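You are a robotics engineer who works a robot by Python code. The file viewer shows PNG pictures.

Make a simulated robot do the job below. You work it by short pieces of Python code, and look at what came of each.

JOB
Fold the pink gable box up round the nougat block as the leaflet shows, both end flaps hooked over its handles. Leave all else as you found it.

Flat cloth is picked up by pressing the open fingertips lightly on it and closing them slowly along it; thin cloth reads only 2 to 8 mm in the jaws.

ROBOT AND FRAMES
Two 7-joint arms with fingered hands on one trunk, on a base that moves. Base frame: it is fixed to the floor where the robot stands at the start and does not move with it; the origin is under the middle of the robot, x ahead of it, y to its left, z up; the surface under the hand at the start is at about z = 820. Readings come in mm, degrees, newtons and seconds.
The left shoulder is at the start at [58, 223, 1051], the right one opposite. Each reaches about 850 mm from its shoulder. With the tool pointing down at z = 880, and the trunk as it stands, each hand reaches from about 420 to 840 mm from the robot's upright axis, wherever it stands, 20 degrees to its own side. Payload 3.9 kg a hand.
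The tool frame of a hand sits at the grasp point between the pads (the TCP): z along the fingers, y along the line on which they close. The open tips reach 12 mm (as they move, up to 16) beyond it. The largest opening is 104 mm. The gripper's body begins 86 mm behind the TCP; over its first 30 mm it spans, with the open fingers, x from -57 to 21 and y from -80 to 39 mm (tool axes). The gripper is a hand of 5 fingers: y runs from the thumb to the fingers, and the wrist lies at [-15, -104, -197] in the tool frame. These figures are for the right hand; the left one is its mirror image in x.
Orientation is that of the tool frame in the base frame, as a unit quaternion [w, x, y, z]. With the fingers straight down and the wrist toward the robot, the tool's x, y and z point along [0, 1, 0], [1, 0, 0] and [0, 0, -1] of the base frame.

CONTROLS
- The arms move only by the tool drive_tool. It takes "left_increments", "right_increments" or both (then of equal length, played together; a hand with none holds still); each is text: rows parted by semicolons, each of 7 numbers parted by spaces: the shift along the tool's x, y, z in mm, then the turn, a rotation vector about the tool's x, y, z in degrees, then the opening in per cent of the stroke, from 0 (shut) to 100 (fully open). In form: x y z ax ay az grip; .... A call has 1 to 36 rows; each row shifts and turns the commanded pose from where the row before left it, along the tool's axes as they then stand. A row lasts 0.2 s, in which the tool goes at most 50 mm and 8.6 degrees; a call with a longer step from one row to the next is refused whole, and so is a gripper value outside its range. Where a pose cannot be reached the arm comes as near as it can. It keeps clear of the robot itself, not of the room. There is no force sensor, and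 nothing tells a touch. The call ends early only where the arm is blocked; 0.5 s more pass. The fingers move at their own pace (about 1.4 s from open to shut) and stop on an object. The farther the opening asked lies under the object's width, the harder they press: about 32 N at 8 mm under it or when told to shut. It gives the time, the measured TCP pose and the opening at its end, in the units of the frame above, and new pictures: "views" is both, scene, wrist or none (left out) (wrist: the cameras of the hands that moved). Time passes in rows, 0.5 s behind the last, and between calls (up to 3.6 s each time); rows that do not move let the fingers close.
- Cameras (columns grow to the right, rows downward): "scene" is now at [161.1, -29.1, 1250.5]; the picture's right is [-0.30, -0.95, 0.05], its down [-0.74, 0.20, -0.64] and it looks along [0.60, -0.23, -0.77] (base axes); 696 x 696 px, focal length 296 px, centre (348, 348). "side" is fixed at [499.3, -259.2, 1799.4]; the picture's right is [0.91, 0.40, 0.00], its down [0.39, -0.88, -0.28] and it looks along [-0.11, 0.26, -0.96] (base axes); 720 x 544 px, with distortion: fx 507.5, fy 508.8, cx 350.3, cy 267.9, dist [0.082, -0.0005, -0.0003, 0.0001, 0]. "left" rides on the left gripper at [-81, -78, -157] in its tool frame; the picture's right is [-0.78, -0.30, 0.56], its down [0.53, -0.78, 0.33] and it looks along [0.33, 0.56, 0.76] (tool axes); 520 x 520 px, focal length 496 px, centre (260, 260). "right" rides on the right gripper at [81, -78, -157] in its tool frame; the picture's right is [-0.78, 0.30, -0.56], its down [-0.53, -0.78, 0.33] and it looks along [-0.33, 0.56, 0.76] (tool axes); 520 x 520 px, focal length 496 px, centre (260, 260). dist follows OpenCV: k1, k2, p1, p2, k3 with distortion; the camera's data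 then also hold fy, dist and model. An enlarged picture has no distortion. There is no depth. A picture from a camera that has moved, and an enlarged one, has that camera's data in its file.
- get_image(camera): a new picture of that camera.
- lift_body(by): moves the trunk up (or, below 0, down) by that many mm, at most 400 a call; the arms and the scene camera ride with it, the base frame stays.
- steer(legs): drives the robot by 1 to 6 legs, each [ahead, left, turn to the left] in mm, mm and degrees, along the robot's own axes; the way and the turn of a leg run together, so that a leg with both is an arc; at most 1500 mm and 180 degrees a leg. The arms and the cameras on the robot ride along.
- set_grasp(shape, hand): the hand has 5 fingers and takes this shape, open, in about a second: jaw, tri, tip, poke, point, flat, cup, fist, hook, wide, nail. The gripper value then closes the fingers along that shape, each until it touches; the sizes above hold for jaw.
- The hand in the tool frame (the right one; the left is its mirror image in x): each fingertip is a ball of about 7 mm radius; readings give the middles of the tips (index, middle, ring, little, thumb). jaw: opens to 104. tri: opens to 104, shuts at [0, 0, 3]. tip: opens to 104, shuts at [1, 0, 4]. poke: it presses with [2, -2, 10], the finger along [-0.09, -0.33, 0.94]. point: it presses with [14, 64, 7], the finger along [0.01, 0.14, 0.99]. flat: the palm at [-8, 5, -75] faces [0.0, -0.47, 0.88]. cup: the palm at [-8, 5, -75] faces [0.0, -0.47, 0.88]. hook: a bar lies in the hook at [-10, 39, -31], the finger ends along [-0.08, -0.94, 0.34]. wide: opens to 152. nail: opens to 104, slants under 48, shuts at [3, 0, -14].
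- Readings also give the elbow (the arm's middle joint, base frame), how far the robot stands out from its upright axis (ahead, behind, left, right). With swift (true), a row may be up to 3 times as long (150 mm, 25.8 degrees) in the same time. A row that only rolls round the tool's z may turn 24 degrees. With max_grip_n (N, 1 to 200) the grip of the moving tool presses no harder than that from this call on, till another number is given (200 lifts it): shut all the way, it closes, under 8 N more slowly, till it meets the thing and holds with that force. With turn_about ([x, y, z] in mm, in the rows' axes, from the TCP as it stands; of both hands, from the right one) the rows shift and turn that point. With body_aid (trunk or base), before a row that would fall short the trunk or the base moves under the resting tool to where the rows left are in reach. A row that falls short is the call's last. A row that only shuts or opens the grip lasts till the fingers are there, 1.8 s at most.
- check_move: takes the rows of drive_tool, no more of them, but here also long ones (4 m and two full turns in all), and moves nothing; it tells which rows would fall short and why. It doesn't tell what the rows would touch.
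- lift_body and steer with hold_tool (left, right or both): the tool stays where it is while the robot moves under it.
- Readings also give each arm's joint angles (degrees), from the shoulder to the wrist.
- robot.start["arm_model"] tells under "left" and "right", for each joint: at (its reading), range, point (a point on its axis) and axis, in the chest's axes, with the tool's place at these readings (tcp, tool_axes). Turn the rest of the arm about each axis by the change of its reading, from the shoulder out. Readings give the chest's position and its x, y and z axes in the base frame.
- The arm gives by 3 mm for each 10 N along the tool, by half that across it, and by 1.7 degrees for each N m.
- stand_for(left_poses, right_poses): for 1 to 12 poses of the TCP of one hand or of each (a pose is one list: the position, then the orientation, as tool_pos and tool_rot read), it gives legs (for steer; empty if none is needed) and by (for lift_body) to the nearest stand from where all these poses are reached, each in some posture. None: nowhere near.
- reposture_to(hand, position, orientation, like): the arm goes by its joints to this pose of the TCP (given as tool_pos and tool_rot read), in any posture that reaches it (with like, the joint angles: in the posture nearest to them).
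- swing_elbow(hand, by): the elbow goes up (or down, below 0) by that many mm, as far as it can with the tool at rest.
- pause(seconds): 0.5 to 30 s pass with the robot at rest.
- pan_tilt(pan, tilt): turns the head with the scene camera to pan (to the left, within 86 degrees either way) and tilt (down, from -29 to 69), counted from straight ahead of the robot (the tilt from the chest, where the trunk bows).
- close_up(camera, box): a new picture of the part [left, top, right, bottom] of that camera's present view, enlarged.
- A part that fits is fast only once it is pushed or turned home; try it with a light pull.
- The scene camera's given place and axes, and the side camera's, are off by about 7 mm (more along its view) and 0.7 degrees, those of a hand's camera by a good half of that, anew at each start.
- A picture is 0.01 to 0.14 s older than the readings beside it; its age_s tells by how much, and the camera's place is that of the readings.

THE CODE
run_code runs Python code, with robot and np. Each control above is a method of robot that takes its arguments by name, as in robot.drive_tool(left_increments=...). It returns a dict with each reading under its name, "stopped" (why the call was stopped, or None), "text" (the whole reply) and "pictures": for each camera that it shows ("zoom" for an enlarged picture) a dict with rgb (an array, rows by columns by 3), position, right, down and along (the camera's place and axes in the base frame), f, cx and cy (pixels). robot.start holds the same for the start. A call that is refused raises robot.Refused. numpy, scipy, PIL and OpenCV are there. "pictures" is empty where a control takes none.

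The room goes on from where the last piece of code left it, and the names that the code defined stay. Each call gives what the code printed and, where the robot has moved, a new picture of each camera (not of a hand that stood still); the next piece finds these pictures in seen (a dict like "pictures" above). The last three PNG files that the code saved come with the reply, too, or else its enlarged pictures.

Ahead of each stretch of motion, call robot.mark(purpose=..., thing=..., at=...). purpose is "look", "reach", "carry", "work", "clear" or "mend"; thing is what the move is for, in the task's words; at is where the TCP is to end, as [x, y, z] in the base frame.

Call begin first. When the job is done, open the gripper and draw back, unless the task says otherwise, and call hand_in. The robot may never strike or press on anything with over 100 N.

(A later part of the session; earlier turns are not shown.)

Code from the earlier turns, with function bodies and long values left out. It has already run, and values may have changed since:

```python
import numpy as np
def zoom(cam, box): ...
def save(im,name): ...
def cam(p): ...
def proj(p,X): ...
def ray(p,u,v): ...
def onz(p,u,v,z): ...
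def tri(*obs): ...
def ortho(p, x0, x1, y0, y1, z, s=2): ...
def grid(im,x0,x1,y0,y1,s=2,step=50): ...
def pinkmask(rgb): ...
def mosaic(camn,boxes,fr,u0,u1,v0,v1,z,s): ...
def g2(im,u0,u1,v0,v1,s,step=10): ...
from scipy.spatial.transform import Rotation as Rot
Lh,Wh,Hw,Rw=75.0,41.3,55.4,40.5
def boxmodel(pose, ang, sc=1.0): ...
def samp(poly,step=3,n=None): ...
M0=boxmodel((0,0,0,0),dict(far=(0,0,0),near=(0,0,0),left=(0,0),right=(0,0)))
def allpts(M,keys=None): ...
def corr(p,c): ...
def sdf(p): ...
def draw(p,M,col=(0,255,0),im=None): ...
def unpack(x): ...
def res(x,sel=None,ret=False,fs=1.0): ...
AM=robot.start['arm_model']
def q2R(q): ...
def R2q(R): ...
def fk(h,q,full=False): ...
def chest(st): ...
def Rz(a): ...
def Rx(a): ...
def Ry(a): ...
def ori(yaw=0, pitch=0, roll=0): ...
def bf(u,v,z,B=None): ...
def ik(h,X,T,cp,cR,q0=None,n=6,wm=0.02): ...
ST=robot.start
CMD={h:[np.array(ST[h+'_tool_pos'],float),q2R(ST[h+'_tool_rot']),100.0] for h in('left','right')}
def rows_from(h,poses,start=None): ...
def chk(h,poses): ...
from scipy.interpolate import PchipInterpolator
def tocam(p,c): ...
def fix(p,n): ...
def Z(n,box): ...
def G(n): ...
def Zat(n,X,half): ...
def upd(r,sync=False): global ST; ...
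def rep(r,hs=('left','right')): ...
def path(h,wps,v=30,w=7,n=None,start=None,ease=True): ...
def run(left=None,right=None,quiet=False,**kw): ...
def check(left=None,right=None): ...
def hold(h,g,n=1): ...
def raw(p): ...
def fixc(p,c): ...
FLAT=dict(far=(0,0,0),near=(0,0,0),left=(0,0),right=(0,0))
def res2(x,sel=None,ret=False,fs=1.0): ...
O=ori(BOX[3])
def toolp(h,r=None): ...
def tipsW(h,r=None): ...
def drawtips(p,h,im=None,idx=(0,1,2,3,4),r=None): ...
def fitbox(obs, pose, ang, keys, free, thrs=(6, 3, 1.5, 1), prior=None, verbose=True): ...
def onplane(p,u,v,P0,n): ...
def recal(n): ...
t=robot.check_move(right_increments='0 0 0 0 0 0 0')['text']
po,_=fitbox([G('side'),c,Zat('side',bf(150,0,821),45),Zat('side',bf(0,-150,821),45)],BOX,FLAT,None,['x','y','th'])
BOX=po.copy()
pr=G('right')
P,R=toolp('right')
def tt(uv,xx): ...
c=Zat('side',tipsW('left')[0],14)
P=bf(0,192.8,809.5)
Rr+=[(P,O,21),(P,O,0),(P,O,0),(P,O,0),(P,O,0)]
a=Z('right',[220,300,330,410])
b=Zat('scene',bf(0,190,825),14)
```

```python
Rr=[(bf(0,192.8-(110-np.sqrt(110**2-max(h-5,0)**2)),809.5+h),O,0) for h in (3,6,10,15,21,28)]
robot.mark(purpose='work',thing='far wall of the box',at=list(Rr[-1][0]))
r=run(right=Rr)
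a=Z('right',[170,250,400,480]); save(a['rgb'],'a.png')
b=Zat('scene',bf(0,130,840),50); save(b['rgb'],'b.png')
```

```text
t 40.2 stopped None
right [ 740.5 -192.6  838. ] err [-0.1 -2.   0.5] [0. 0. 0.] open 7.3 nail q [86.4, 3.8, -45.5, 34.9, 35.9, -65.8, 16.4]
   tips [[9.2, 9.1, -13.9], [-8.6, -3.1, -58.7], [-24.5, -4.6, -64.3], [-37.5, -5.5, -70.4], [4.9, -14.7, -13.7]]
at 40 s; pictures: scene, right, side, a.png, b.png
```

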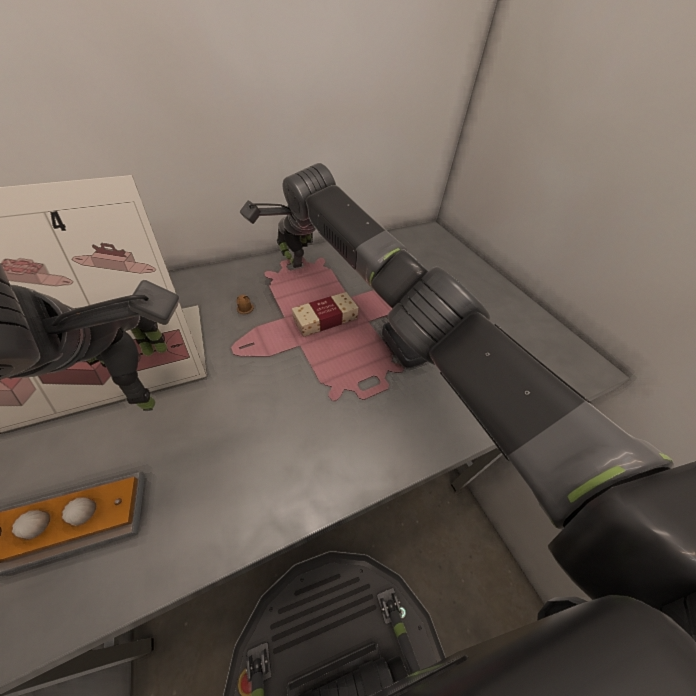

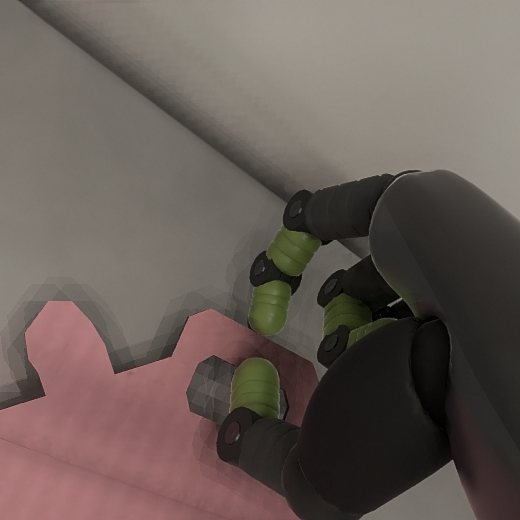

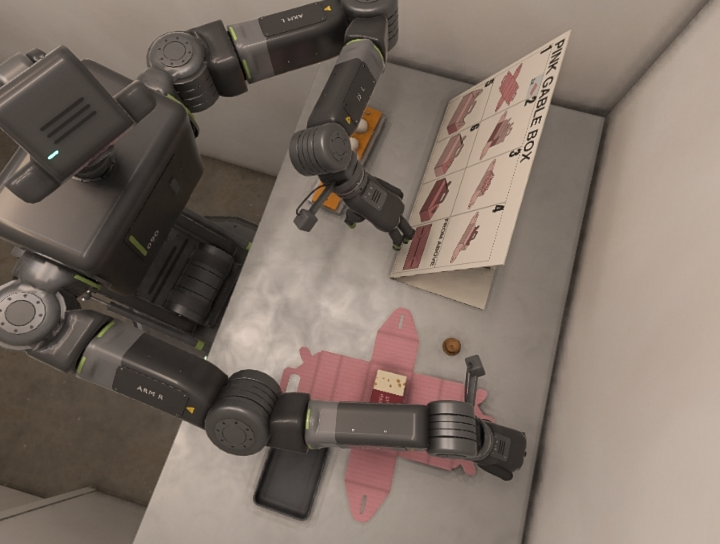

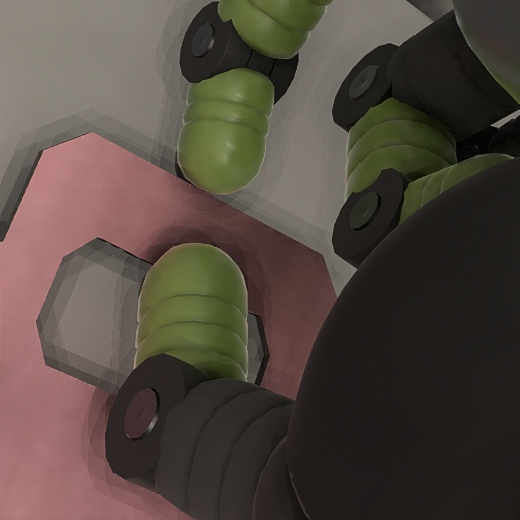

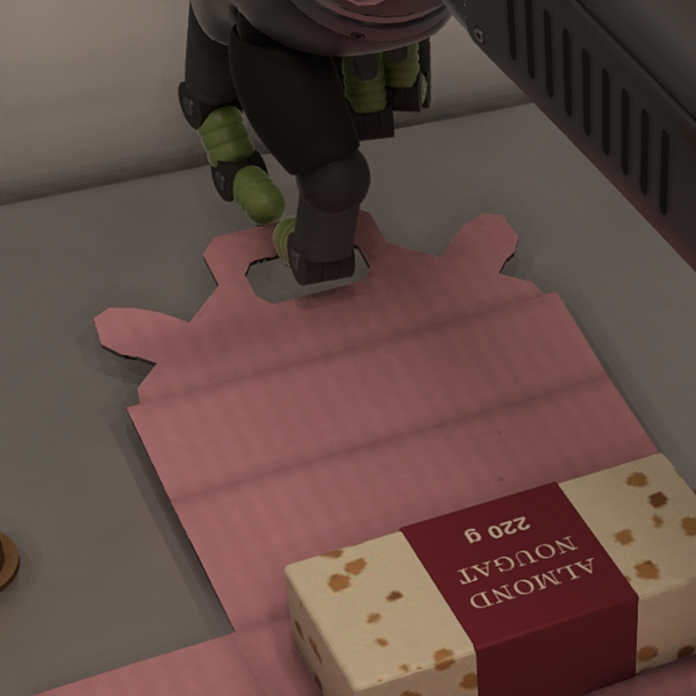

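```python
sv=[Zat('side',bf(0,0,821),125),Zat('side',bf(150,0,821),45),Zat('side',bf(-150,0,821),45),Zat('side',bf(0,-150,821),50),Zat('scene',bf(0,-60,821),75)]
keysflat=[k for k in M0 if not k.startswith('far')]
g=BOX.copy(); g[1]-=12; g[3]+=4
po,_=fitbox(sv,g,FLAT,keysflat,['x','y','th'],thrs=(12,8,4,2,1))
BOX=po; print(BOX)
fv=[Zat('scene',bf(0,130,840),50),Z('right',[0,250,340,520])]
_,an=fitbox(fv,BOX,dict(FLAT,far=(10,0,0)),[k for k in M0 if k.startswith('far')],[('far',0),('far',1),('far',2)],thrs=(10,6,3,1.5))
print(an['far']); M=boxmodel(BOX,an)
save(draw(fv[0],M),'a.png'); save(draw(sv[4],M),'b.png'); save(draw(fv[1],M),'c.png')
```

```text
fit {'x': np.float64(1.03), 'y': np.float64(2.07), 'th': np.float64(0.2)} [(280, 389, 0.53), (118, 118, 0.29), (103, 113, 0.26), (109, 154, 0.27), (219, 326, 0.39)]
[ 552.28437666 -220.35427234  821.25637284   10.18101388]
fit {"('far', 0)": np.float64(-2.54), "('far', 1)": np.float64(3.31), "('far', 2)": np.float64(0.09)} [(136, 179, 0.42), (39, 95, 0.96)]
[np.float64(7.457427399151629), np.float64(3.305720044720303), np.float64(0.08914597642181891)]
at 40 s; pictures: a.png, b.png, c.png
```

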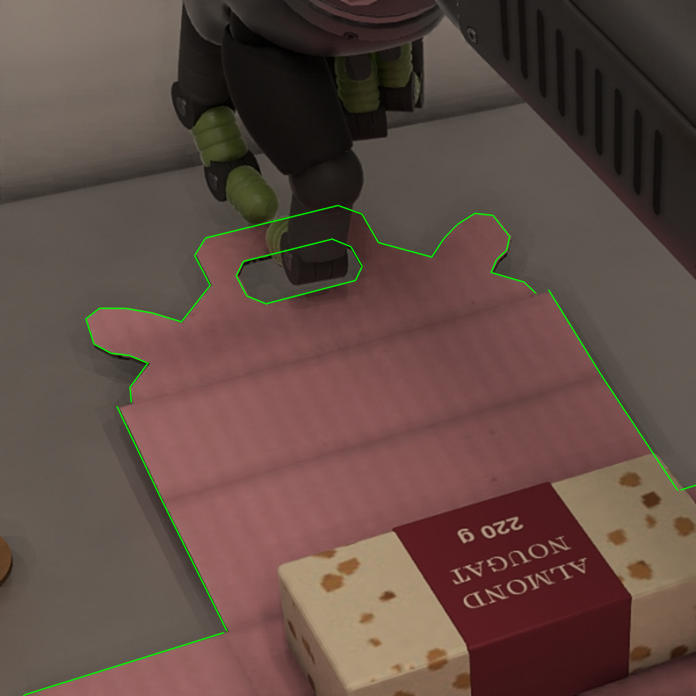

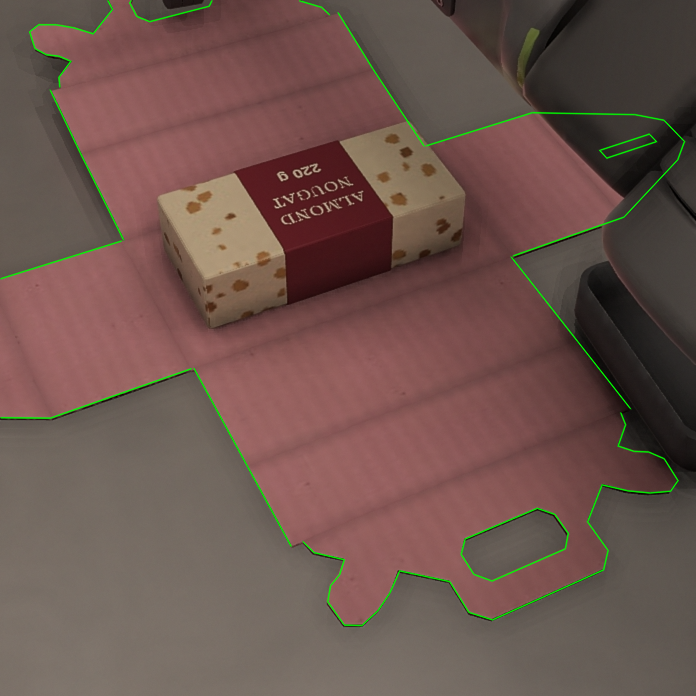

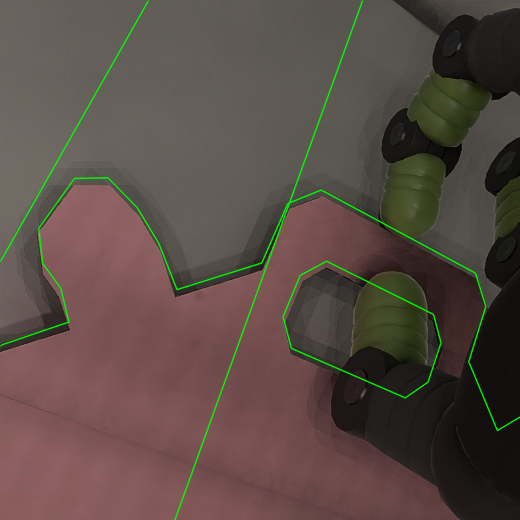

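```python
def hframe(B,side,a,s=52.8):
    sg=1 if side=='far' else -1; th=np.radians(B[3]); ev=np.array([np.cos(th),np.sin(th),0]); eu=np.array([-np.sin(th),np.cos(th),0]); ez=np.array([0,0,1.])
    A=np.radians(np.cumsum(a)); d=[sg*ev*np.cos(x)+ez*np.sin(x) for x in A]
    o=np.array(B[:3])+sg*Wh*ev+Hw*d[0]+Rw*d[1]+s*d[2]
    return o,np.array([eu,d[2],np.cross(eu,d[2])]).T
a0=np.array(an['far']); o0,H0=hframe(BOX,'far',a0)
relp=H0.T@(CMD['right'][0]-o0); relR=H0.T@CMD['right'][1]; print(relp.round(1))
piv=bf(0,188,0)
def Bth(th):
    c=piv[:2]-188*np.array([np.cos(np.radians(th)),np.sin(np.radians(th))]); return np.array([c[0],c[1],BOX[2],th])
K=np.array([[*a0,BOX[3]],[25,8,-5,7.5],[50,12,-15,6.5],[75,16,-32,6.5],[95,25,-52,6.5],[105,35,-68,6.5]])
fK=PchipInterpolator([0,1,2,3,4,5],K)
def farpose(t):
    k=fK(t); o,H=hframe(Bth(k[3]),'far',k[:3]); return (o+H@relp,H@relR,0)
R1=[farpose(t) for t in [0.1,0.28,0.5,0.72,0.94,1.15,1.35,1.55,1.75,1.92,2.0]]
R2=[farpose(t) for t in np.r_[2.1,np.arange(2.3,4.9,0.23),5]]
print(R1[-1][0].round(),R2[-1][0].round())
if check(right=R1+R2):
    robot.mark(purpose='work',thing='far wall of the box',at=list(R2[-1][0]))
    r=run(right=R1)
    a=Z('right',[170,250,400,480]); save(a['rgb'],'a.png')
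    b=Zat('scene',bf(0,70,870),60); save(draw(b,boxmodel(Bth(6.5),dict(FLAT,far=fK(2)[:3]))),'b.png')
```

```text
[-4.   1.1  8.8]
[ 689. -197.  933.] [ 572. -210.  949.]
25 rows: ['every row is in reach']
t 43.2 stopped None
right [ 689.9 -197.9  934.4] err [ 0.7 -1.3  1.5] [-0.   0.1  0. ] open 2.5 nail q [68.9, 24.7, -47.8, 92.3, 8.7, -62.1, 49.8]
   tips [[3.4, 7.3, -12.7], [-8.6, -3.1, -58.7], [-25.7, -4.1, -65.7], [-37.1, -5.6, -71.8], [2.6, -13.7, -13.5]]
at 43 s; pictures: scene, right, side, a.png, b.png
```

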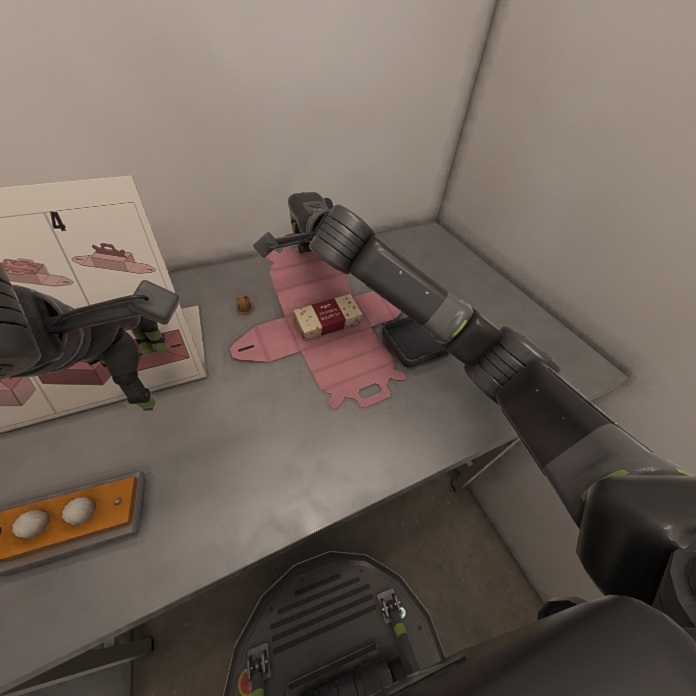

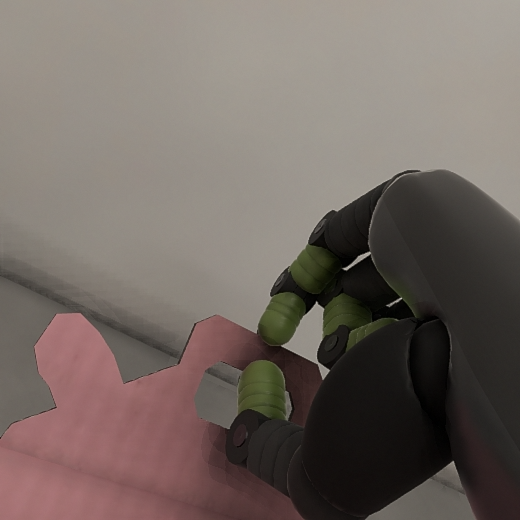

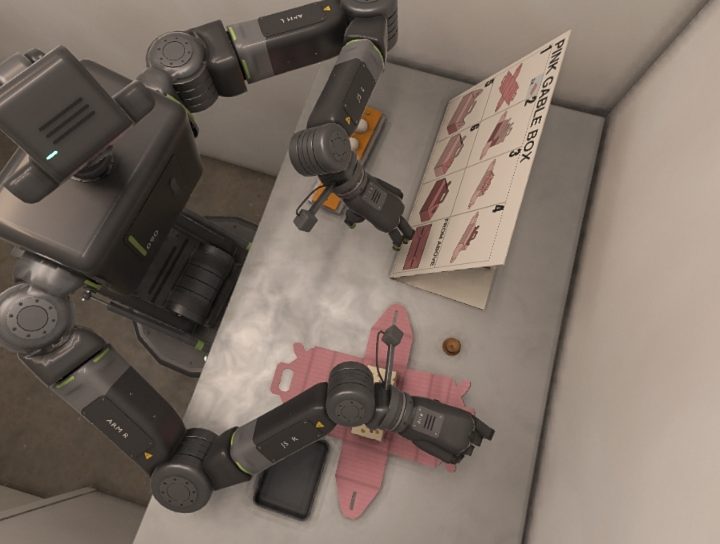

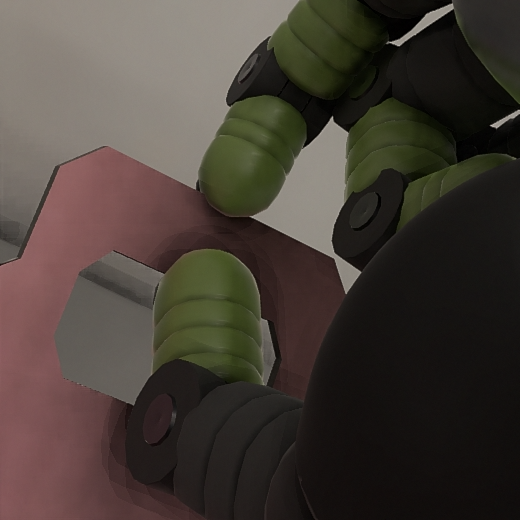

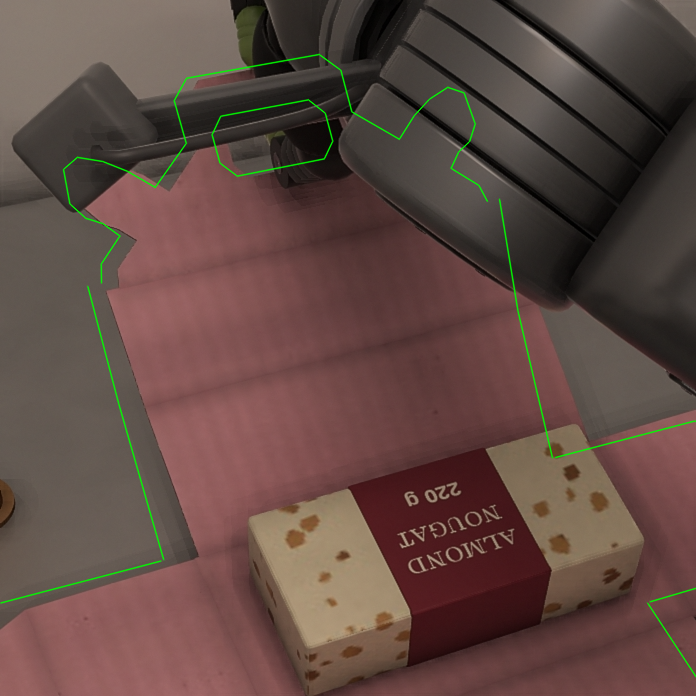

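```python
sv=[Zat('side',bf(0,-10,821),125),Zat('side',bf(150,-15,821),45),Zat('side',bf(-150,-15,821),45),Zat('side',bf(0,-160,821),50),Zat('scene',bf(0,-70,821),80)]
g=BOX.copy(); g[0]-=16; g[3]+=1
po,_=fitbox(sv,g,FLAT,keysflat,['x','y','th'],thrs=(12,8,4,2,1))
BOX=po; print(BOX)
fv=[Zat('scene',bf(0,70,870),60),Z('right',[0,250,340,520]),Zat('side',bf(0,90,870),70)]
_,an=fitbox(fv,BOX,dict(FLAT,far=(35,20,-10)),[k for k in M0 if k.startswith('far')],[('far',0),('far',1),('far',2)],thrs=(12,8,6,3,1.5))
print(np.round(an['far'],1)); M=boxmodel(BOX,an)
save(draw(fv[0],M),'a.png'); save(draw(sv[4],M),'b.png'); save(draw(sv[0],M),'c.png')
```

```text
fit {'x': np.float64(0.73), 'y': np.float64(-0.1), 'th': np.float64(-2.05)} [(254, 389, 0.55), (99, 125, 0.4), (85, 102, 0.45), (133, 177, 0.26), (217, 322, 0.44)]
[ 537.01451043 -220.44938804  821.25637284    9.13572387]
fit {"('far', 0)": np.float64(12.24), "('far', 1)": np.float64(-28.45), "('far', 2)": np.float64(6.59)} [(33, 179, 0.75), (7, 98, 0.62), (85, 179, 0.66)]
[47.2 -8.5 -3.4]
at 43 s; pictures: a.png, b.png, c.png
```

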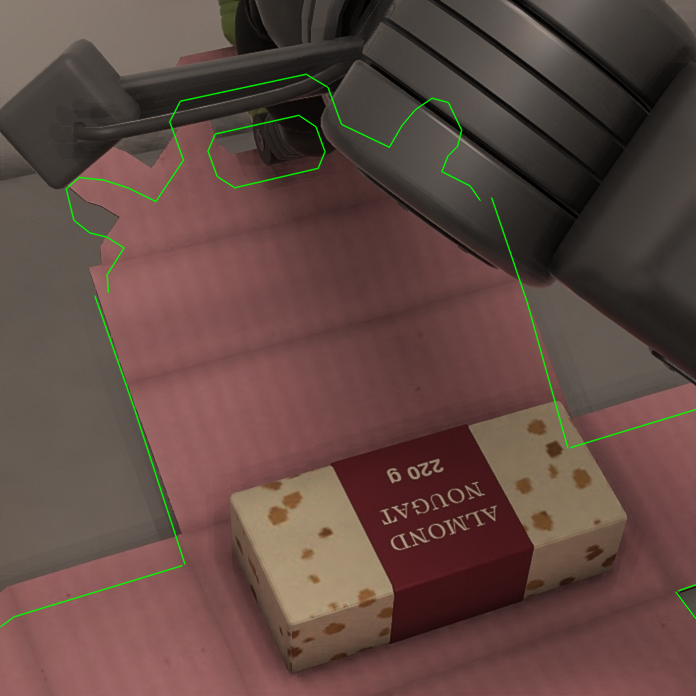

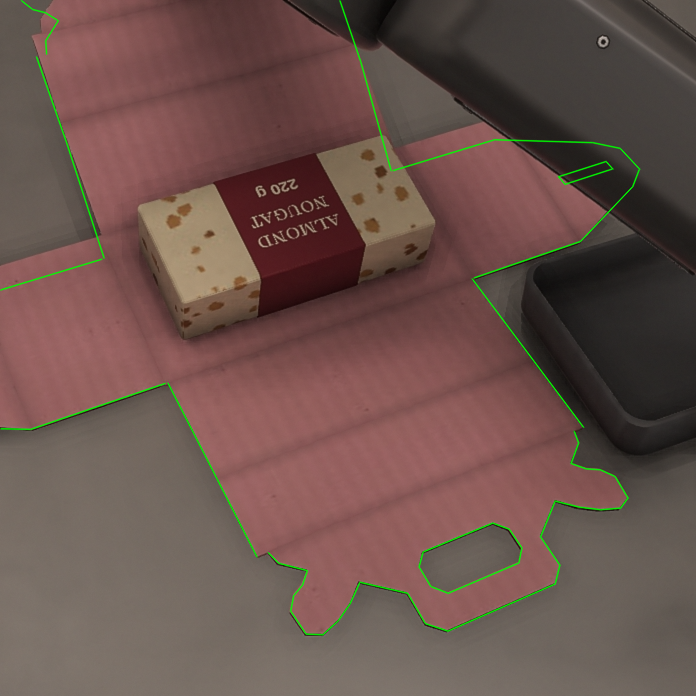

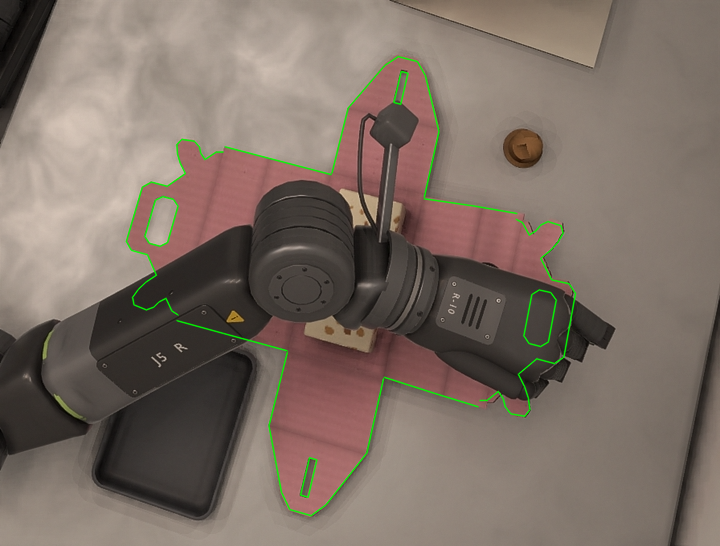

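```python
_bm0=boxmodel
def boxmodel(pose,ang,sc=1.0):
    a={k:list(v) for k,v in ang.items() if k!='tilt'}
    t=ang.get('tilt',[0,0])
    Mx=_bm0(pose,a,sc)
    if abs(t[0])>1e-12 or (len(t)>1 and abs(t[1])>1e-12):
        th=np.radians(pose[3]); ev=np.array([np.cos(th),np.sin(th),0]); eu=np.array([-np.sin(th),np.cos(th),0])
        o=np.array(pose[:3])-np.sign(t[0])*Wh*ev; R=Rot.from_rotvec(-eu*np.radians(t[0])).as_matrix()
        Mx={k:o+(v-o)@R.T for k,v in Mx.items()}
        if len(t)>1:
            o=np.array(pose[:3])-np.sign(t[1])*Lh*eu; R=Rot.from_rotvec(ev*np.radians(t[1])).as_matrix()
            Mx={k:o+(v-o)@R.T for k,v in Mx.items()}
    return Mx
_dr0=draw
def draw(p,M,col=(0,255,0),im=None):
    return _dr0(p,{k:v for k,v in M.items() if ((v-p['position'])@p['along']).min()>20},col,im)
allv=sv+fv
po,an=fitbox(allv,BOX,dict(FLAT,far=(30,15,0),near=(8,0,0),tilt=(8,0)),None,['x','y','th',('tilt',0),('near',0),('far',0),('far',1),('far',2),('left',0),('right',0)],thrs=(10,6,3,1.5))
print(po,{k:np.round(v,1) for k,v in an.items()}); M=boxmodel(po,an)
save(draw(fv[0],M),'a.png'); save(draw(sv[4],M),'b.png'); save(draw(fv[1],M),'c.png')
```

```text
fit {'x': np.float64(0.06), 'y': np.float64(0.01), 'th': np.float64(-0.01), "('tilt', 0)": np.float64(3.11), "('near', 0)": np.float64(3.2), "('far', 0)": np.float64(-7.67), "('far', 1)": np.float64(-3.49), "('far', 2)": np.float64(6.63), "('left', 0)": np.float64(0.12), "('right', 0)": np.float64(0.33)} [(452, 568, 0.64), (136, 138, 0.27), (119, 120, 0.22), (134, 177, 0.28), (308, 379, 0.47), (124, 220, 0.55), (27, 96, 0.98), (200, 265, 0.41)]
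[ 537.07271077 -220.43601164  821.25637284    9.12369399] {'far': array([22.3, 11.5,  6.6]), 'near': array([11.2,  0. ,  0. ]), 'left': array([0.1, 0. ]), 'right': array([0.3, 0. ]), 'tilt': array([11.1,  0. ])}
at 43 s; pictures: a.png, b.png, c.png
```

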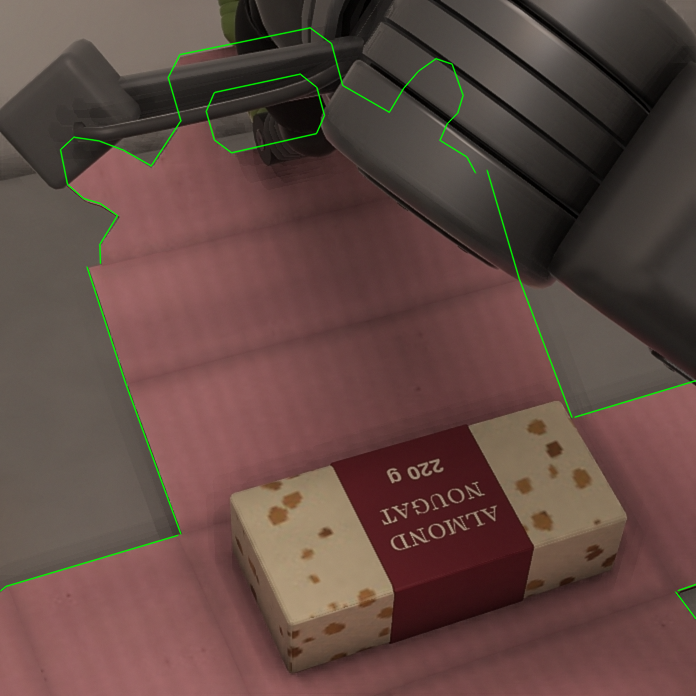

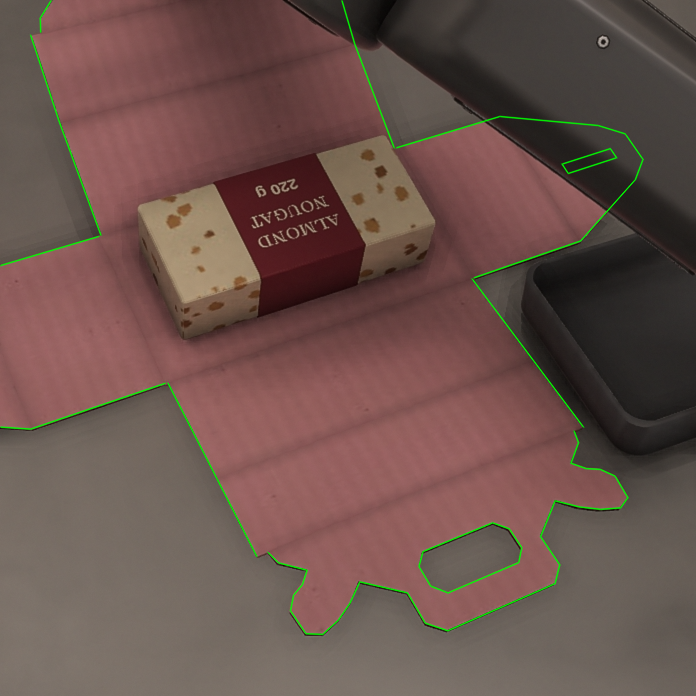

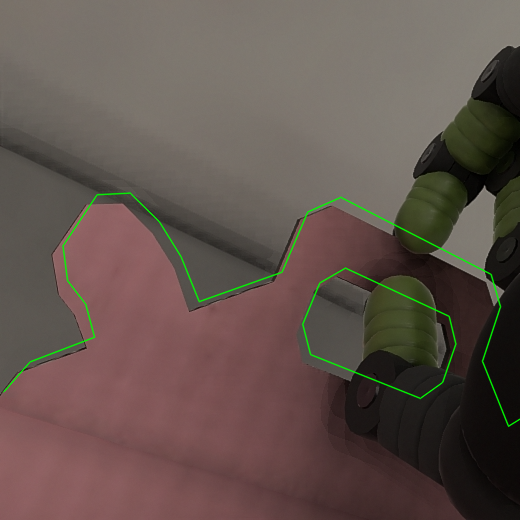

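```python
BOX=po.copy(); AN=an
def caps(a,b,r,n=None):
    a=np.array(a,float);b=np.array(b,float); n=n or max(2,int(np.linalg.norm(b-a)/(r*0.7))+1)
    return [(*(a+(b-a)*t),r) for t in np.linspace(0,1,n)]
def handmodel(h,shape='jaw',op=104):
    S={}; y=op/2+7
    S['cam']=[(86,-86,-168,28)]+caps((86,-86,-168),(10,-75,-165),11)
    S['wrist']=[(-15,-104,-197,50)]+caps((-15,-104,-197),(-15,-50,-145),38)
    S['palm']=sum([caps((x,-40,-130),(x,18,-92),19) for x in (3,-18,-39)],[])+caps((0,-45,-105),(0,-35-op*0.17,-62),19)
    ext={'jaw':4,'wide':4,'tri':2,'tip':1,'nail':1,'poke':1}[shape]; F=[]
    for i,x in enumerate((8,-11,-29,-46)):
        if i<ext: pip=(x,38+op*0.22,-42-op*0.08); F+=caps((x,22,-88),pip,10)+caps(pip,((6,-11,-28,-43)[i] if ext>2 else (9,-9)[i] if ext==2 else 1,y,3 if i<3 else -15),8)
        else: F+=caps((x,22,-88),(x,25,-45),10)+caps((x,25,-45),(x*0.85,-5,-52),9)
    F+=caps((0,-35-op*0.17,-62),(0,-y-8,-25),11)+caps((0,-y-8,-25),(0,-y,3),9)
    S['fing']=F
    S={k:np.array(v,float) for k,v in S.items()}
    if h=='left':
        for v in S.values(): v[:,0]*=-1
    return S
def place(S,P,R): return {k:np.c_[P+v[:,:3]@R.T,v[:,3]] for k,v in S.items()}
def sdist(A,B):
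    best=(1e9,)
    for k,a in A.items():
        for j,b in B.items():
            d=(np.linalg.norm(a[:,None,:3]-b[None,:,:3],axis=2)-a[:,None,3]-b[None,:,3]).min()
            if d<best[0]: best=(round(float(d),1),k,j)
    return best
l0=np.array([470.5,13.5,821]); l1=np.array([622.,24,1084]); ld=np.array([-0.087,0.996,0]); l2=np.array([665.,32,821])
LEAF={'leaf':np.array([(*(l0+(l1-l0)*t+ld*s),1) for t in np.linspace(0,1,40) for s in np.arange(0,300,10)]+[(*(l2+(l1-l2)*t),1) for t in np.linspace(0,1,30)]+[(*(l0+(l2-l0)*t),1) for t in np.linspace(0,1,20)]),
      'capsule':np.array([(629,-62,830,18),(629,-62,840,14)])}
def boxsph(M,keys=None): return {k:np.c_[samp(M[k],4),np.ones(len(samp(M[k],4)))] for k in (keys or M)}
SL=handmodel('left','tri',50); SR=handmodel('right','nail',5); SRj=handmodel('right','jaw',5)
Mfin=boxmodel(BOX,dict(FLAT,far=(90,90,-90),near=(90,90,-90))); Mup=boxmodel(BOX,dict(FLAT,far=(90,0,0),near=(90,0,0)))
kk=[k for k in M0 if k[:3] in('far','nea')]
for yw,rl,u in [(-30,-12,125),(-40,-12,128),(-20,-20,120),(-30,-20,125)]:
    PL=bf(u,0,832); OL=ori(BOX[3]+yw,0,rl); A=place(SL,PL,OL)
    print(yw,rl,u,'leaf',sdist(A,LEAF),'box',sdist(A,boxsph(Mfin,kk)),sdist(A,boxsph(Mup,kk)),'low',round(min((v[:,2]-v[:,3]).min() for v in A.values())))
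    print('    now',sdist(A,place(SR,*CMD['right'][:2])),'p60',sdist(A,place(SR,bf(0,70,962),ori(BOX[3],60))),'vert',sdist(A,place(SRj,bf(0,0,880),ori(BOX[3]))),'roll15',sdist(A,place(SRj,bf(0,0,880),ori(BOX[3],0,15))),'near',sdist(A,place(SR,bf(0,-190,812),ori(BOX[3]))),'nearup',sdist(A,place(SRj,bf(0,-41,925),ori(BOX[3]))))
```

```text
-30 -12 125 leaf (31.4, 'palm', 'leaf') box (16.4, 'fing', 'far_r1') (16.1, 'fing', 'far_r1') low 819
    now (38.7, 'wrist', 'cam') p60 (5.2, 'cam', 'cam') vert (-2.5, 'cam', 'cam') roll15 (44.3, 'cam', 'cam') near (128.5, 'cam', 'cam') nearup (36.4, 'cam', 'cam')
-40 -12 128 leaf (24.0, 'palm', 'leaf') box (11.9, 'fing', 'far_r1') (12.0, 'fing', 'far_r1') low 819
    now (42.5, 'wrist', 'cam') p60 (20.3, 'cam', 'cam') vert (13.5, 'cam', 'cam') roll15 (61.9, 'cam', 'cam') near (135.3, 'cam', 'cam') nearup (47.1, 'cam', 'cam')
-20 -20 120 leaf (23.9, 'palm', 'leaf') box (20.0, 'fing', 'far_w1') (20.0, 'fing', 'far_w1') low 818
    now (32.6, 'cam', 'cam') p60 (13.9, 'cam', 'cam') vert (-5.5, 'cam', 'cam') roll15 (42.9, 'cam', 'cam') near (139.7, 'cam', 'cam') nearup (36.8, 'cam', 'cam')
-30 -20 125 leaf (14.6, 'palm', 'leaf') box (20.9, 'fing', 'far_w1') (20.9, 'fing', 'far_w1') low 818
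    now (38.8, 'cam', 'cam') p60 (28.5, 'cam', 'cam') vert (12.1, 'cam', 'cam') roll15 (61.3, 'cam', 'cam') near (147.5, 'cam', 'cam') nearup (48.5, 'cam', 'cam')
at 43 s; pictures: none, as the robot has not moved
```

```python
def barnow(B,an,side='far'):
    Mx=boxmodel(B,an); h=Mx[side+'_h']; top=(h[13]+h[14])/2; base=(h[0]+h[-1])/2; return base+(top-base)*52.8/59.8
bar0=barnow(BOX,AN); PR,RR=CMD['right'][:2]
off=RR.T@(bar0-PR); print('bar in tool',off.round(1))
def pinchpose(B,side,a,pitch,yaw=None,g=0):
    o,_=hframe(B,side,a); R=ori(B[3] if yaw is None else yaw,pitch); return (o-R@off,R,g)
print('pitch now',np.degrees(np.arcsin(np.linalg.norm(RR[:2,2]))), 'yaw',np.degrees(np.arctan2(-RR[0,0],RR[1,0])))
OL=ori(BOX[3]-38,0,-15); PL=bf(124,0,833)
L=path('left',[([455,-45,905],ori(-18,0,-9),55),(PL+[0,0,28],OL,48)],v=26)
n0=len(L)
L+=[(PL+[0,0,h],OL,48) for h in (20,14,9,5,2,0)]
end=pinchpose(BOX,'far',(35,12,7),38,yaw=7.5)
print((end[0]-PR).round(1))
Rr=hold('right',0,n0)+path('right',[end],n=6,ease=False)
print(min(sdist(place(SL,*l[:2]),place(SR,*q[:2])) for l,q in zip(L,Rr)),min(sdist(place(SL,*l[:2]),LEAF) for l in L))
if check(left=L,right=Rr):
    robot.mark(purpose='work',thing='left end flap, held down',at=list(PL))
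    r=run(left=L,right=Rr)
```

```text
bar in tool [ 0.1 -2.5 -7.8]
pitch now 36.14770657970626 yaw 3.2142110347356496
[ -2.   -0.  -12.1]
(24.2, 'palm', 'cam') (21.6, 'palm', 'leaf')
15 rows: ['every row is in reach']
t 46.7 stopped None
left [519.6 -97.1 836.1] err [2.2 0.9 3.1] [-0.5 -0.4 -0.2] open 49.9 tri q [85.5, 28.4, -76.2, 97.4, 64.8, -60.4, 45.1]
   tips [[-8.8, 32.4, 3.9], [9.1, 31.2, 3.0], [25.1, -6.1, -54.9], [36.7, -7.8, -61.7], [0.3, -32.8, 3.6]]
right [ 687.8 -199.3  921.4] err [ 0.6 -2.7  0.6] [-0.2 -0.   0.1] open 3.0 nail q [67.1, 27.1, -48.6, 93.3, 9.2, -56.3, 47.2]
   tips [[3.4, 7.3, -12.7], [-8.6, -3.1, -58.7], [-25.7, -4.1, -65.7], [-37.1, -5.6, -71.8], [4.0, -14.0, -12.9]]
at 47 s; pictures: scene, right, left, side
```

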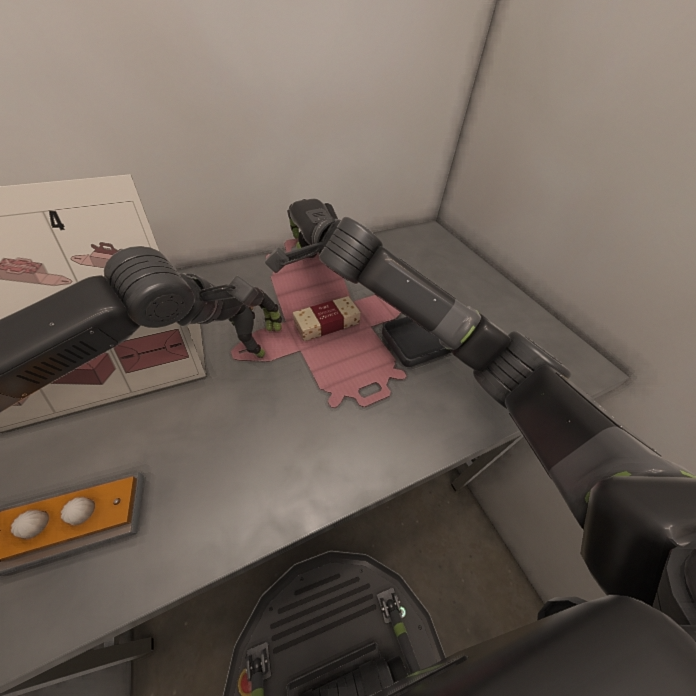

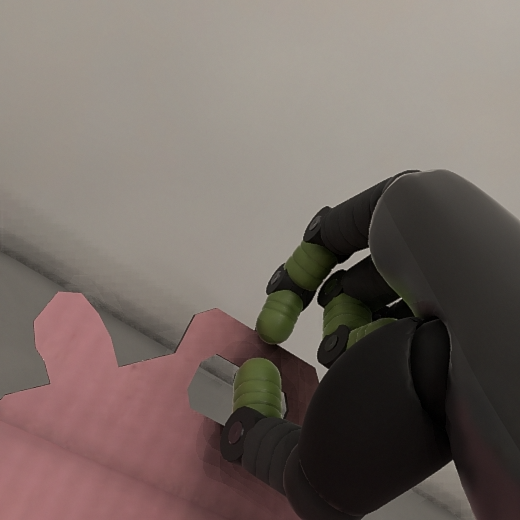

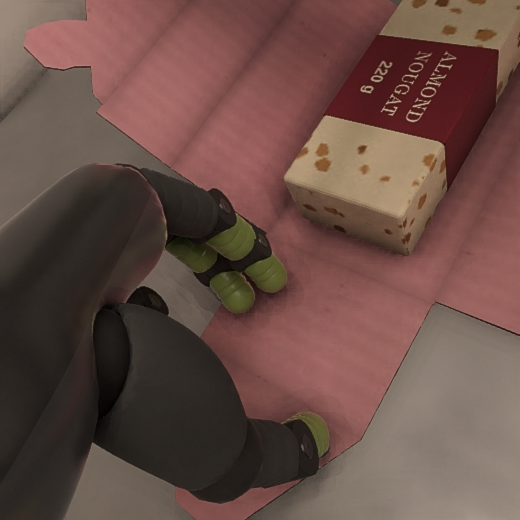

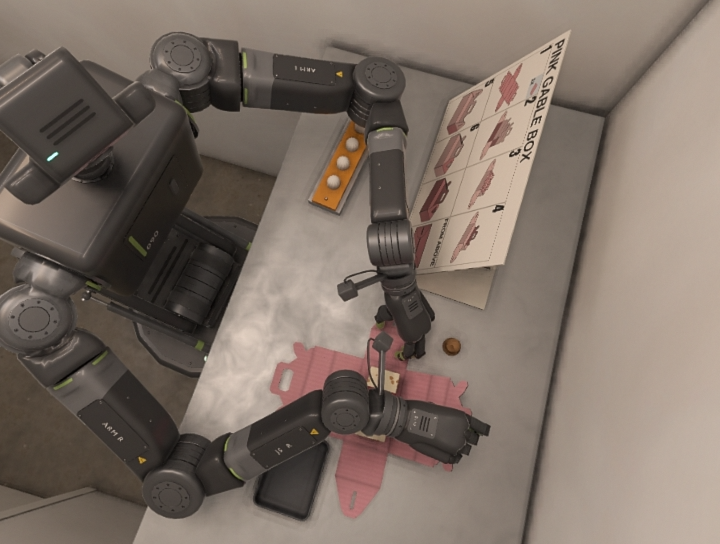

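```python
def looks(B,extra=()):
    o=[Zat('side',bf(0,0,840,B),125),Zat('side',bf(-120,0,830,B),55),Zat('side',bf(0,-130,840,B),55),Zat('side',bf(0,90,870,B),60),Zat('scene',bf(0,-30,850,B),85)]
    return o+[G(n) for n in extra]
v=looks(BOX,['left'])+[Zat('scene',bf(0,70,870),60)]
po,an=fitbox(v,BOX,dict(FLAT,far=(35,12,7),near=(1,0,0),tilt=(1,0)),None,['x','y','th',('tilt',0),('near',0),('far',0),('far',1),('far',2)],thrs=(8,5,3,1.5))
print(po,{k:np.round(x,1) for k,x in an.items()}); M=boxmodel(po,an)
save(draw(v[4],M),'a.png'); save(draw(v[5],M),'b.png'); save(draw(G('right'),M),'c.png')
PR,RR=CMD['right'][:2]; print('bar in cmd tool',(RR.T@(barnow(po,an)-PR)).round(1))
```

```text
fit {'x': np.float64(0.02), 'y': np.float64(-0.16), 'th': np.float64(-0.1), "('tilt', 0)": np.float64(-1.0), "('near', 0)": np.float64(0.36), "('far', 0)": np.float64(1.43), "('far', 1)": np.float64(-0.48), "('far', 2)": np.float64(-2.93)} [(379, 568, 0.57), (146, 172, 0.27), (155, 197, 0.34), (137, 206, 0.34), (323, 505, 0.5), (59, 166, 0.77), (100, 220, 0.53)]
[ 537.09728804 -220.59803787  821.25637284    9.02632196] {'far': array([36.4, 11.5,  4.1]), 'near': array([1.4, 0. , 0. ]), 'left': array([0., 0.]), 'right': array([0., 0.]), 'tilt': array([-0.,  0.])}
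bar in cmd tool [-0.3 -2.  -8. ]
at 47 s; pictures: a.png, b.png, c.png
```

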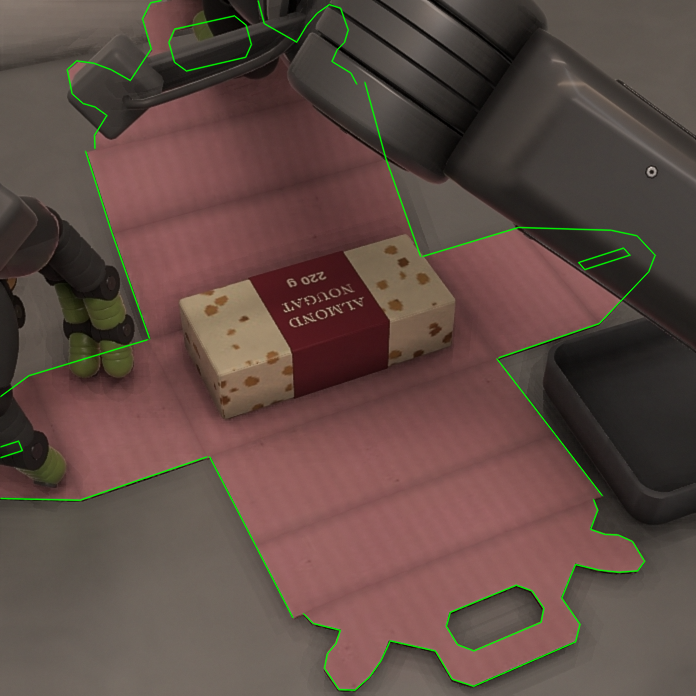

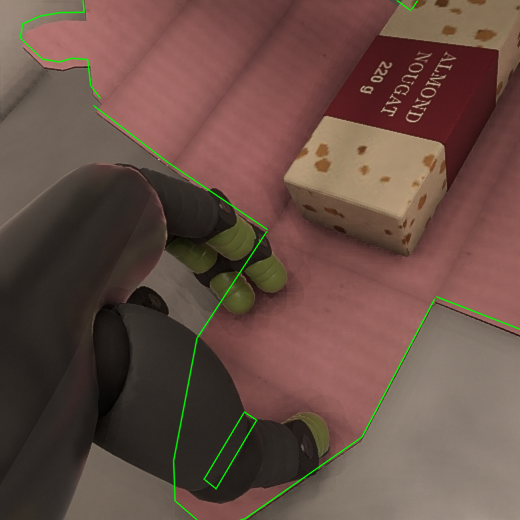

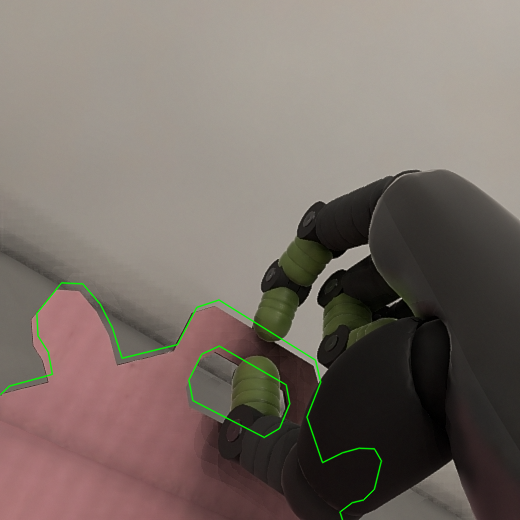

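```python
BOX=po.copy(); AN=an
off=CMD['right'][1].T@(barnow(BOX,AN)-CMD['right'][0])
K=np.array([[*AN['far'],38,7.5],[37,25,9,49,7.5],[36,42,10,59,7.5],[30,57,10,64,7.5],[25,68,10,66,7.5]])
fK=PchipInterpolator(np.arange(5),K)
Rr=[pinchpose(BOX,'far',fK(t)[:3],fK(t)[3],yaw=fK(t)[4]) for t in np.r_[0.15,0.45,np.arange(0.8,3.8,0.4),3.88,4]]
NOU={'nougat':np.array([(*bf(u,v_,845),7) for u in np.arange(-54,55,9) for v_ in np.arange(-20,21,8)])}
A=place(SL,*CMD['left'][:2])
for q in Rr[::2]+[Rr[-1]]: print(q[0].round(),sdist(A,place(SR,*q[:2])),sdist(NOU,place(SR,*q[:2])))
check(right=Rr)
cp,cR=chest(ST); print(ik('right',*Rr[-1][:2],cp,cR,q0=ST['right_joint angles'],n=1))
```

```text
[ 684. -197.  924.] (35.2, 'cam', 'cam') (94.5, 'nougat', 'palm')
[ 669. -200.  934.] (22.9, 'cam', 'cam') (88.2, 'nougat', 'palm')
[ 650. -203.  942.] (22.0, 'cam', 'cam') (79.1, 'nougat', 'palm')
[ 634. -205.  943.] (32.6, 'cam', 'cam') (70.6, 'nougat', 'palm')
[ 627. -206.  939.] (44.2, 'cam', 'cam') (62.4, 'nougat', 'palm')
[ 622. -207.  936.] (51.0, 'cam', 'cam') (57.4, 'nougat', 'palm')
[ 622. -207.  935.] (51.9, 'cam', 'cam') (56.7, 'nougat', 'palm')
12 rows: ['every row is in reach']
(array([ 49.,  34., -49., 109., -38., -45.,  79.]), 0.0, 0.0, array([ 218., -478.,  842.]))
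at 47 s; pictures: scene, side
```

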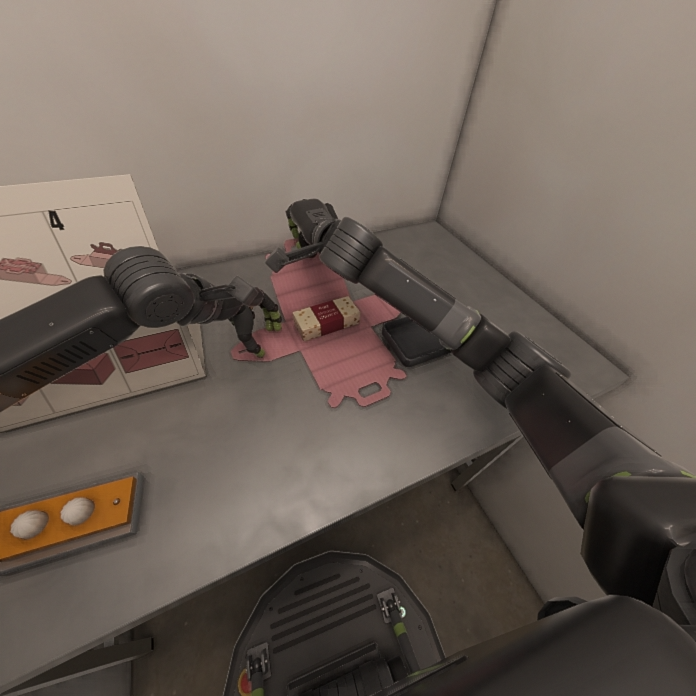

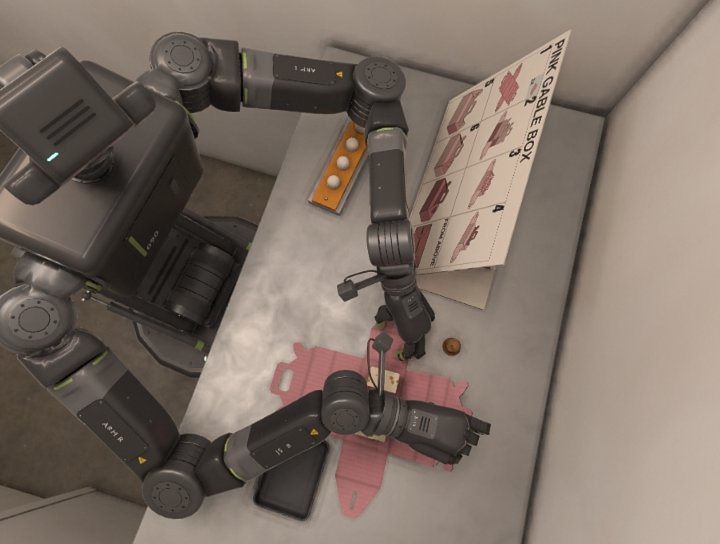

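```python
def simarm(h,poses,q0=None,pull=0.0):
    cp,cR=chest(ST); q=np.array(q0 if q0 is not None else ST[h+'_joint angles'],float); rg=np.array(AM[h]['range']); out=[]
    for P,R,*_ in poses:
        Xc=cR.T@(P-cp); Tc=cR.T@R
        for it in range(8):
            x,t,Pj,Aj=fk(h,q,True)
            J=np.vstack([np.cross(Aj,x-Pj).T/200,Aj.T]); e=np.r_[(Xc-x)/200,Rot.from_matrix(Tc@t.T).as_rotvec()]
            q=np.clip(q+np.degrees(J.T@np.linalg.solve(J@J.T+1e-4*np.eye(6),e)),rg[:,0],rg[:,1])
        Pj=fk(h,q,True)[2]; out.append((q.round(),(cp+cR@Pj[3]).round(),(cp+cR@Pj[5]).round()))
    return out
print(ST['right_elbow'],ST['left_elbow'])
for o in simarm('right',Rr)[::3]+simarm('right',Rr)[-1:]: print(*o)
```

```text
[290.4, -440.0, 902.3] [313.8, 280.1, 982.2]
[ 66.  27. -48.  94.   7. -55.  48.] [ 287. -443.  897.] [ 481. -239. 1009.]
[ 58.  29. -46. 103.  -9. -50.  56.] [ 259. -455.  867.] [ 445. -245.  981.]
[ 49.  30. -42. 108. -26. -44.  64.] [ 225. -457.  833.] [ 415. -249.  946.]
[ 44.  29. -40. 109. -35. -40.  68.] [ 207. -453.  816.] [ 405. -251.  924.]
[ 43.  29. -39. 109. -37. -40.  69.] [ 204. -453.  813.] [ 403. -251.  920.]
at 47 s; pictures: none, as the robot has not moved
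```

```python
robot.mark(purpose='work',thing='far roof of the box',at=list(Rr[-1][0]))
r=robot.swing_elbow(hand='right',by=130); upd(r); rep(r,['right']); print(r['right_elbow'])
sim=simarm('right',Rr)
for o in sim[::3]+sim[-1:]: print(*o)
if sim[6][1][2]>920:
    r=run(right=Rr[:7]); print(r['right_elbow'])
    a=Z('right',[170,250,400,480]); save(a['rgb'],'a.png')
```

```text
t 48.8 stopped None
right [ 687.5 -198.9  921.1] err [ 0.3 -2.3  0.3] [-0.2 -0.1 -0. ] open 0.0 nail q [95.5, 36.2, -90.8, 93.3, 13.5, -50.7, 81.2]
   tips [[4.6, 4.7, -13.3], [-7.9, -4.6, -53.4], [-24.7, -6.0, -59.6], [-37.5, -7.4, -65.9], [3.0, -7.4, -17.6]]
[305.4, -485.8, 1033.0]
[ 95.  36. -90.  94.  10. -51.  83.] [ 305. -485. 1026.] [ 481. -239. 1009.]
[ 89.  40. -88. 103.  -9. -55.  93.] [ 289. -504. 1001.] [ 445. -245.  981.]
[ 82.  43. -87. 108. -28. -59. 101.] [ 273. -515.  975.] [ 415. -249.  946.]
[ 79.  43. -87. 109. -36. -61. 104.] [ 267. -517.  963.] [ 405. -251.  924.]
[ 78.  44. -88. 109. -37. -62. 105.] [ 265. -518.  960.] [ 403. -251.  920.]
t 50.6 stopped None
right [ 633.7 -206.3  943.5] err [-0.3 -1.2  0.3] [0.  0.1 0.1] open 0.0 nail q [81.8, 43.5, -86.5, 108.5, -27.5, -59.1, 100.2]
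   tips [[4.6, 4.7, -13.3], [-7.9, -4.6, -53.4], [-24.7, -6.0, -59.6], [-37.5, -7.4, -65.9], [3.0, -7.4, -17.6]]
[271.4, -514.7, 974.2]
at 51 s; pictures: scene, right, side, a.png
```

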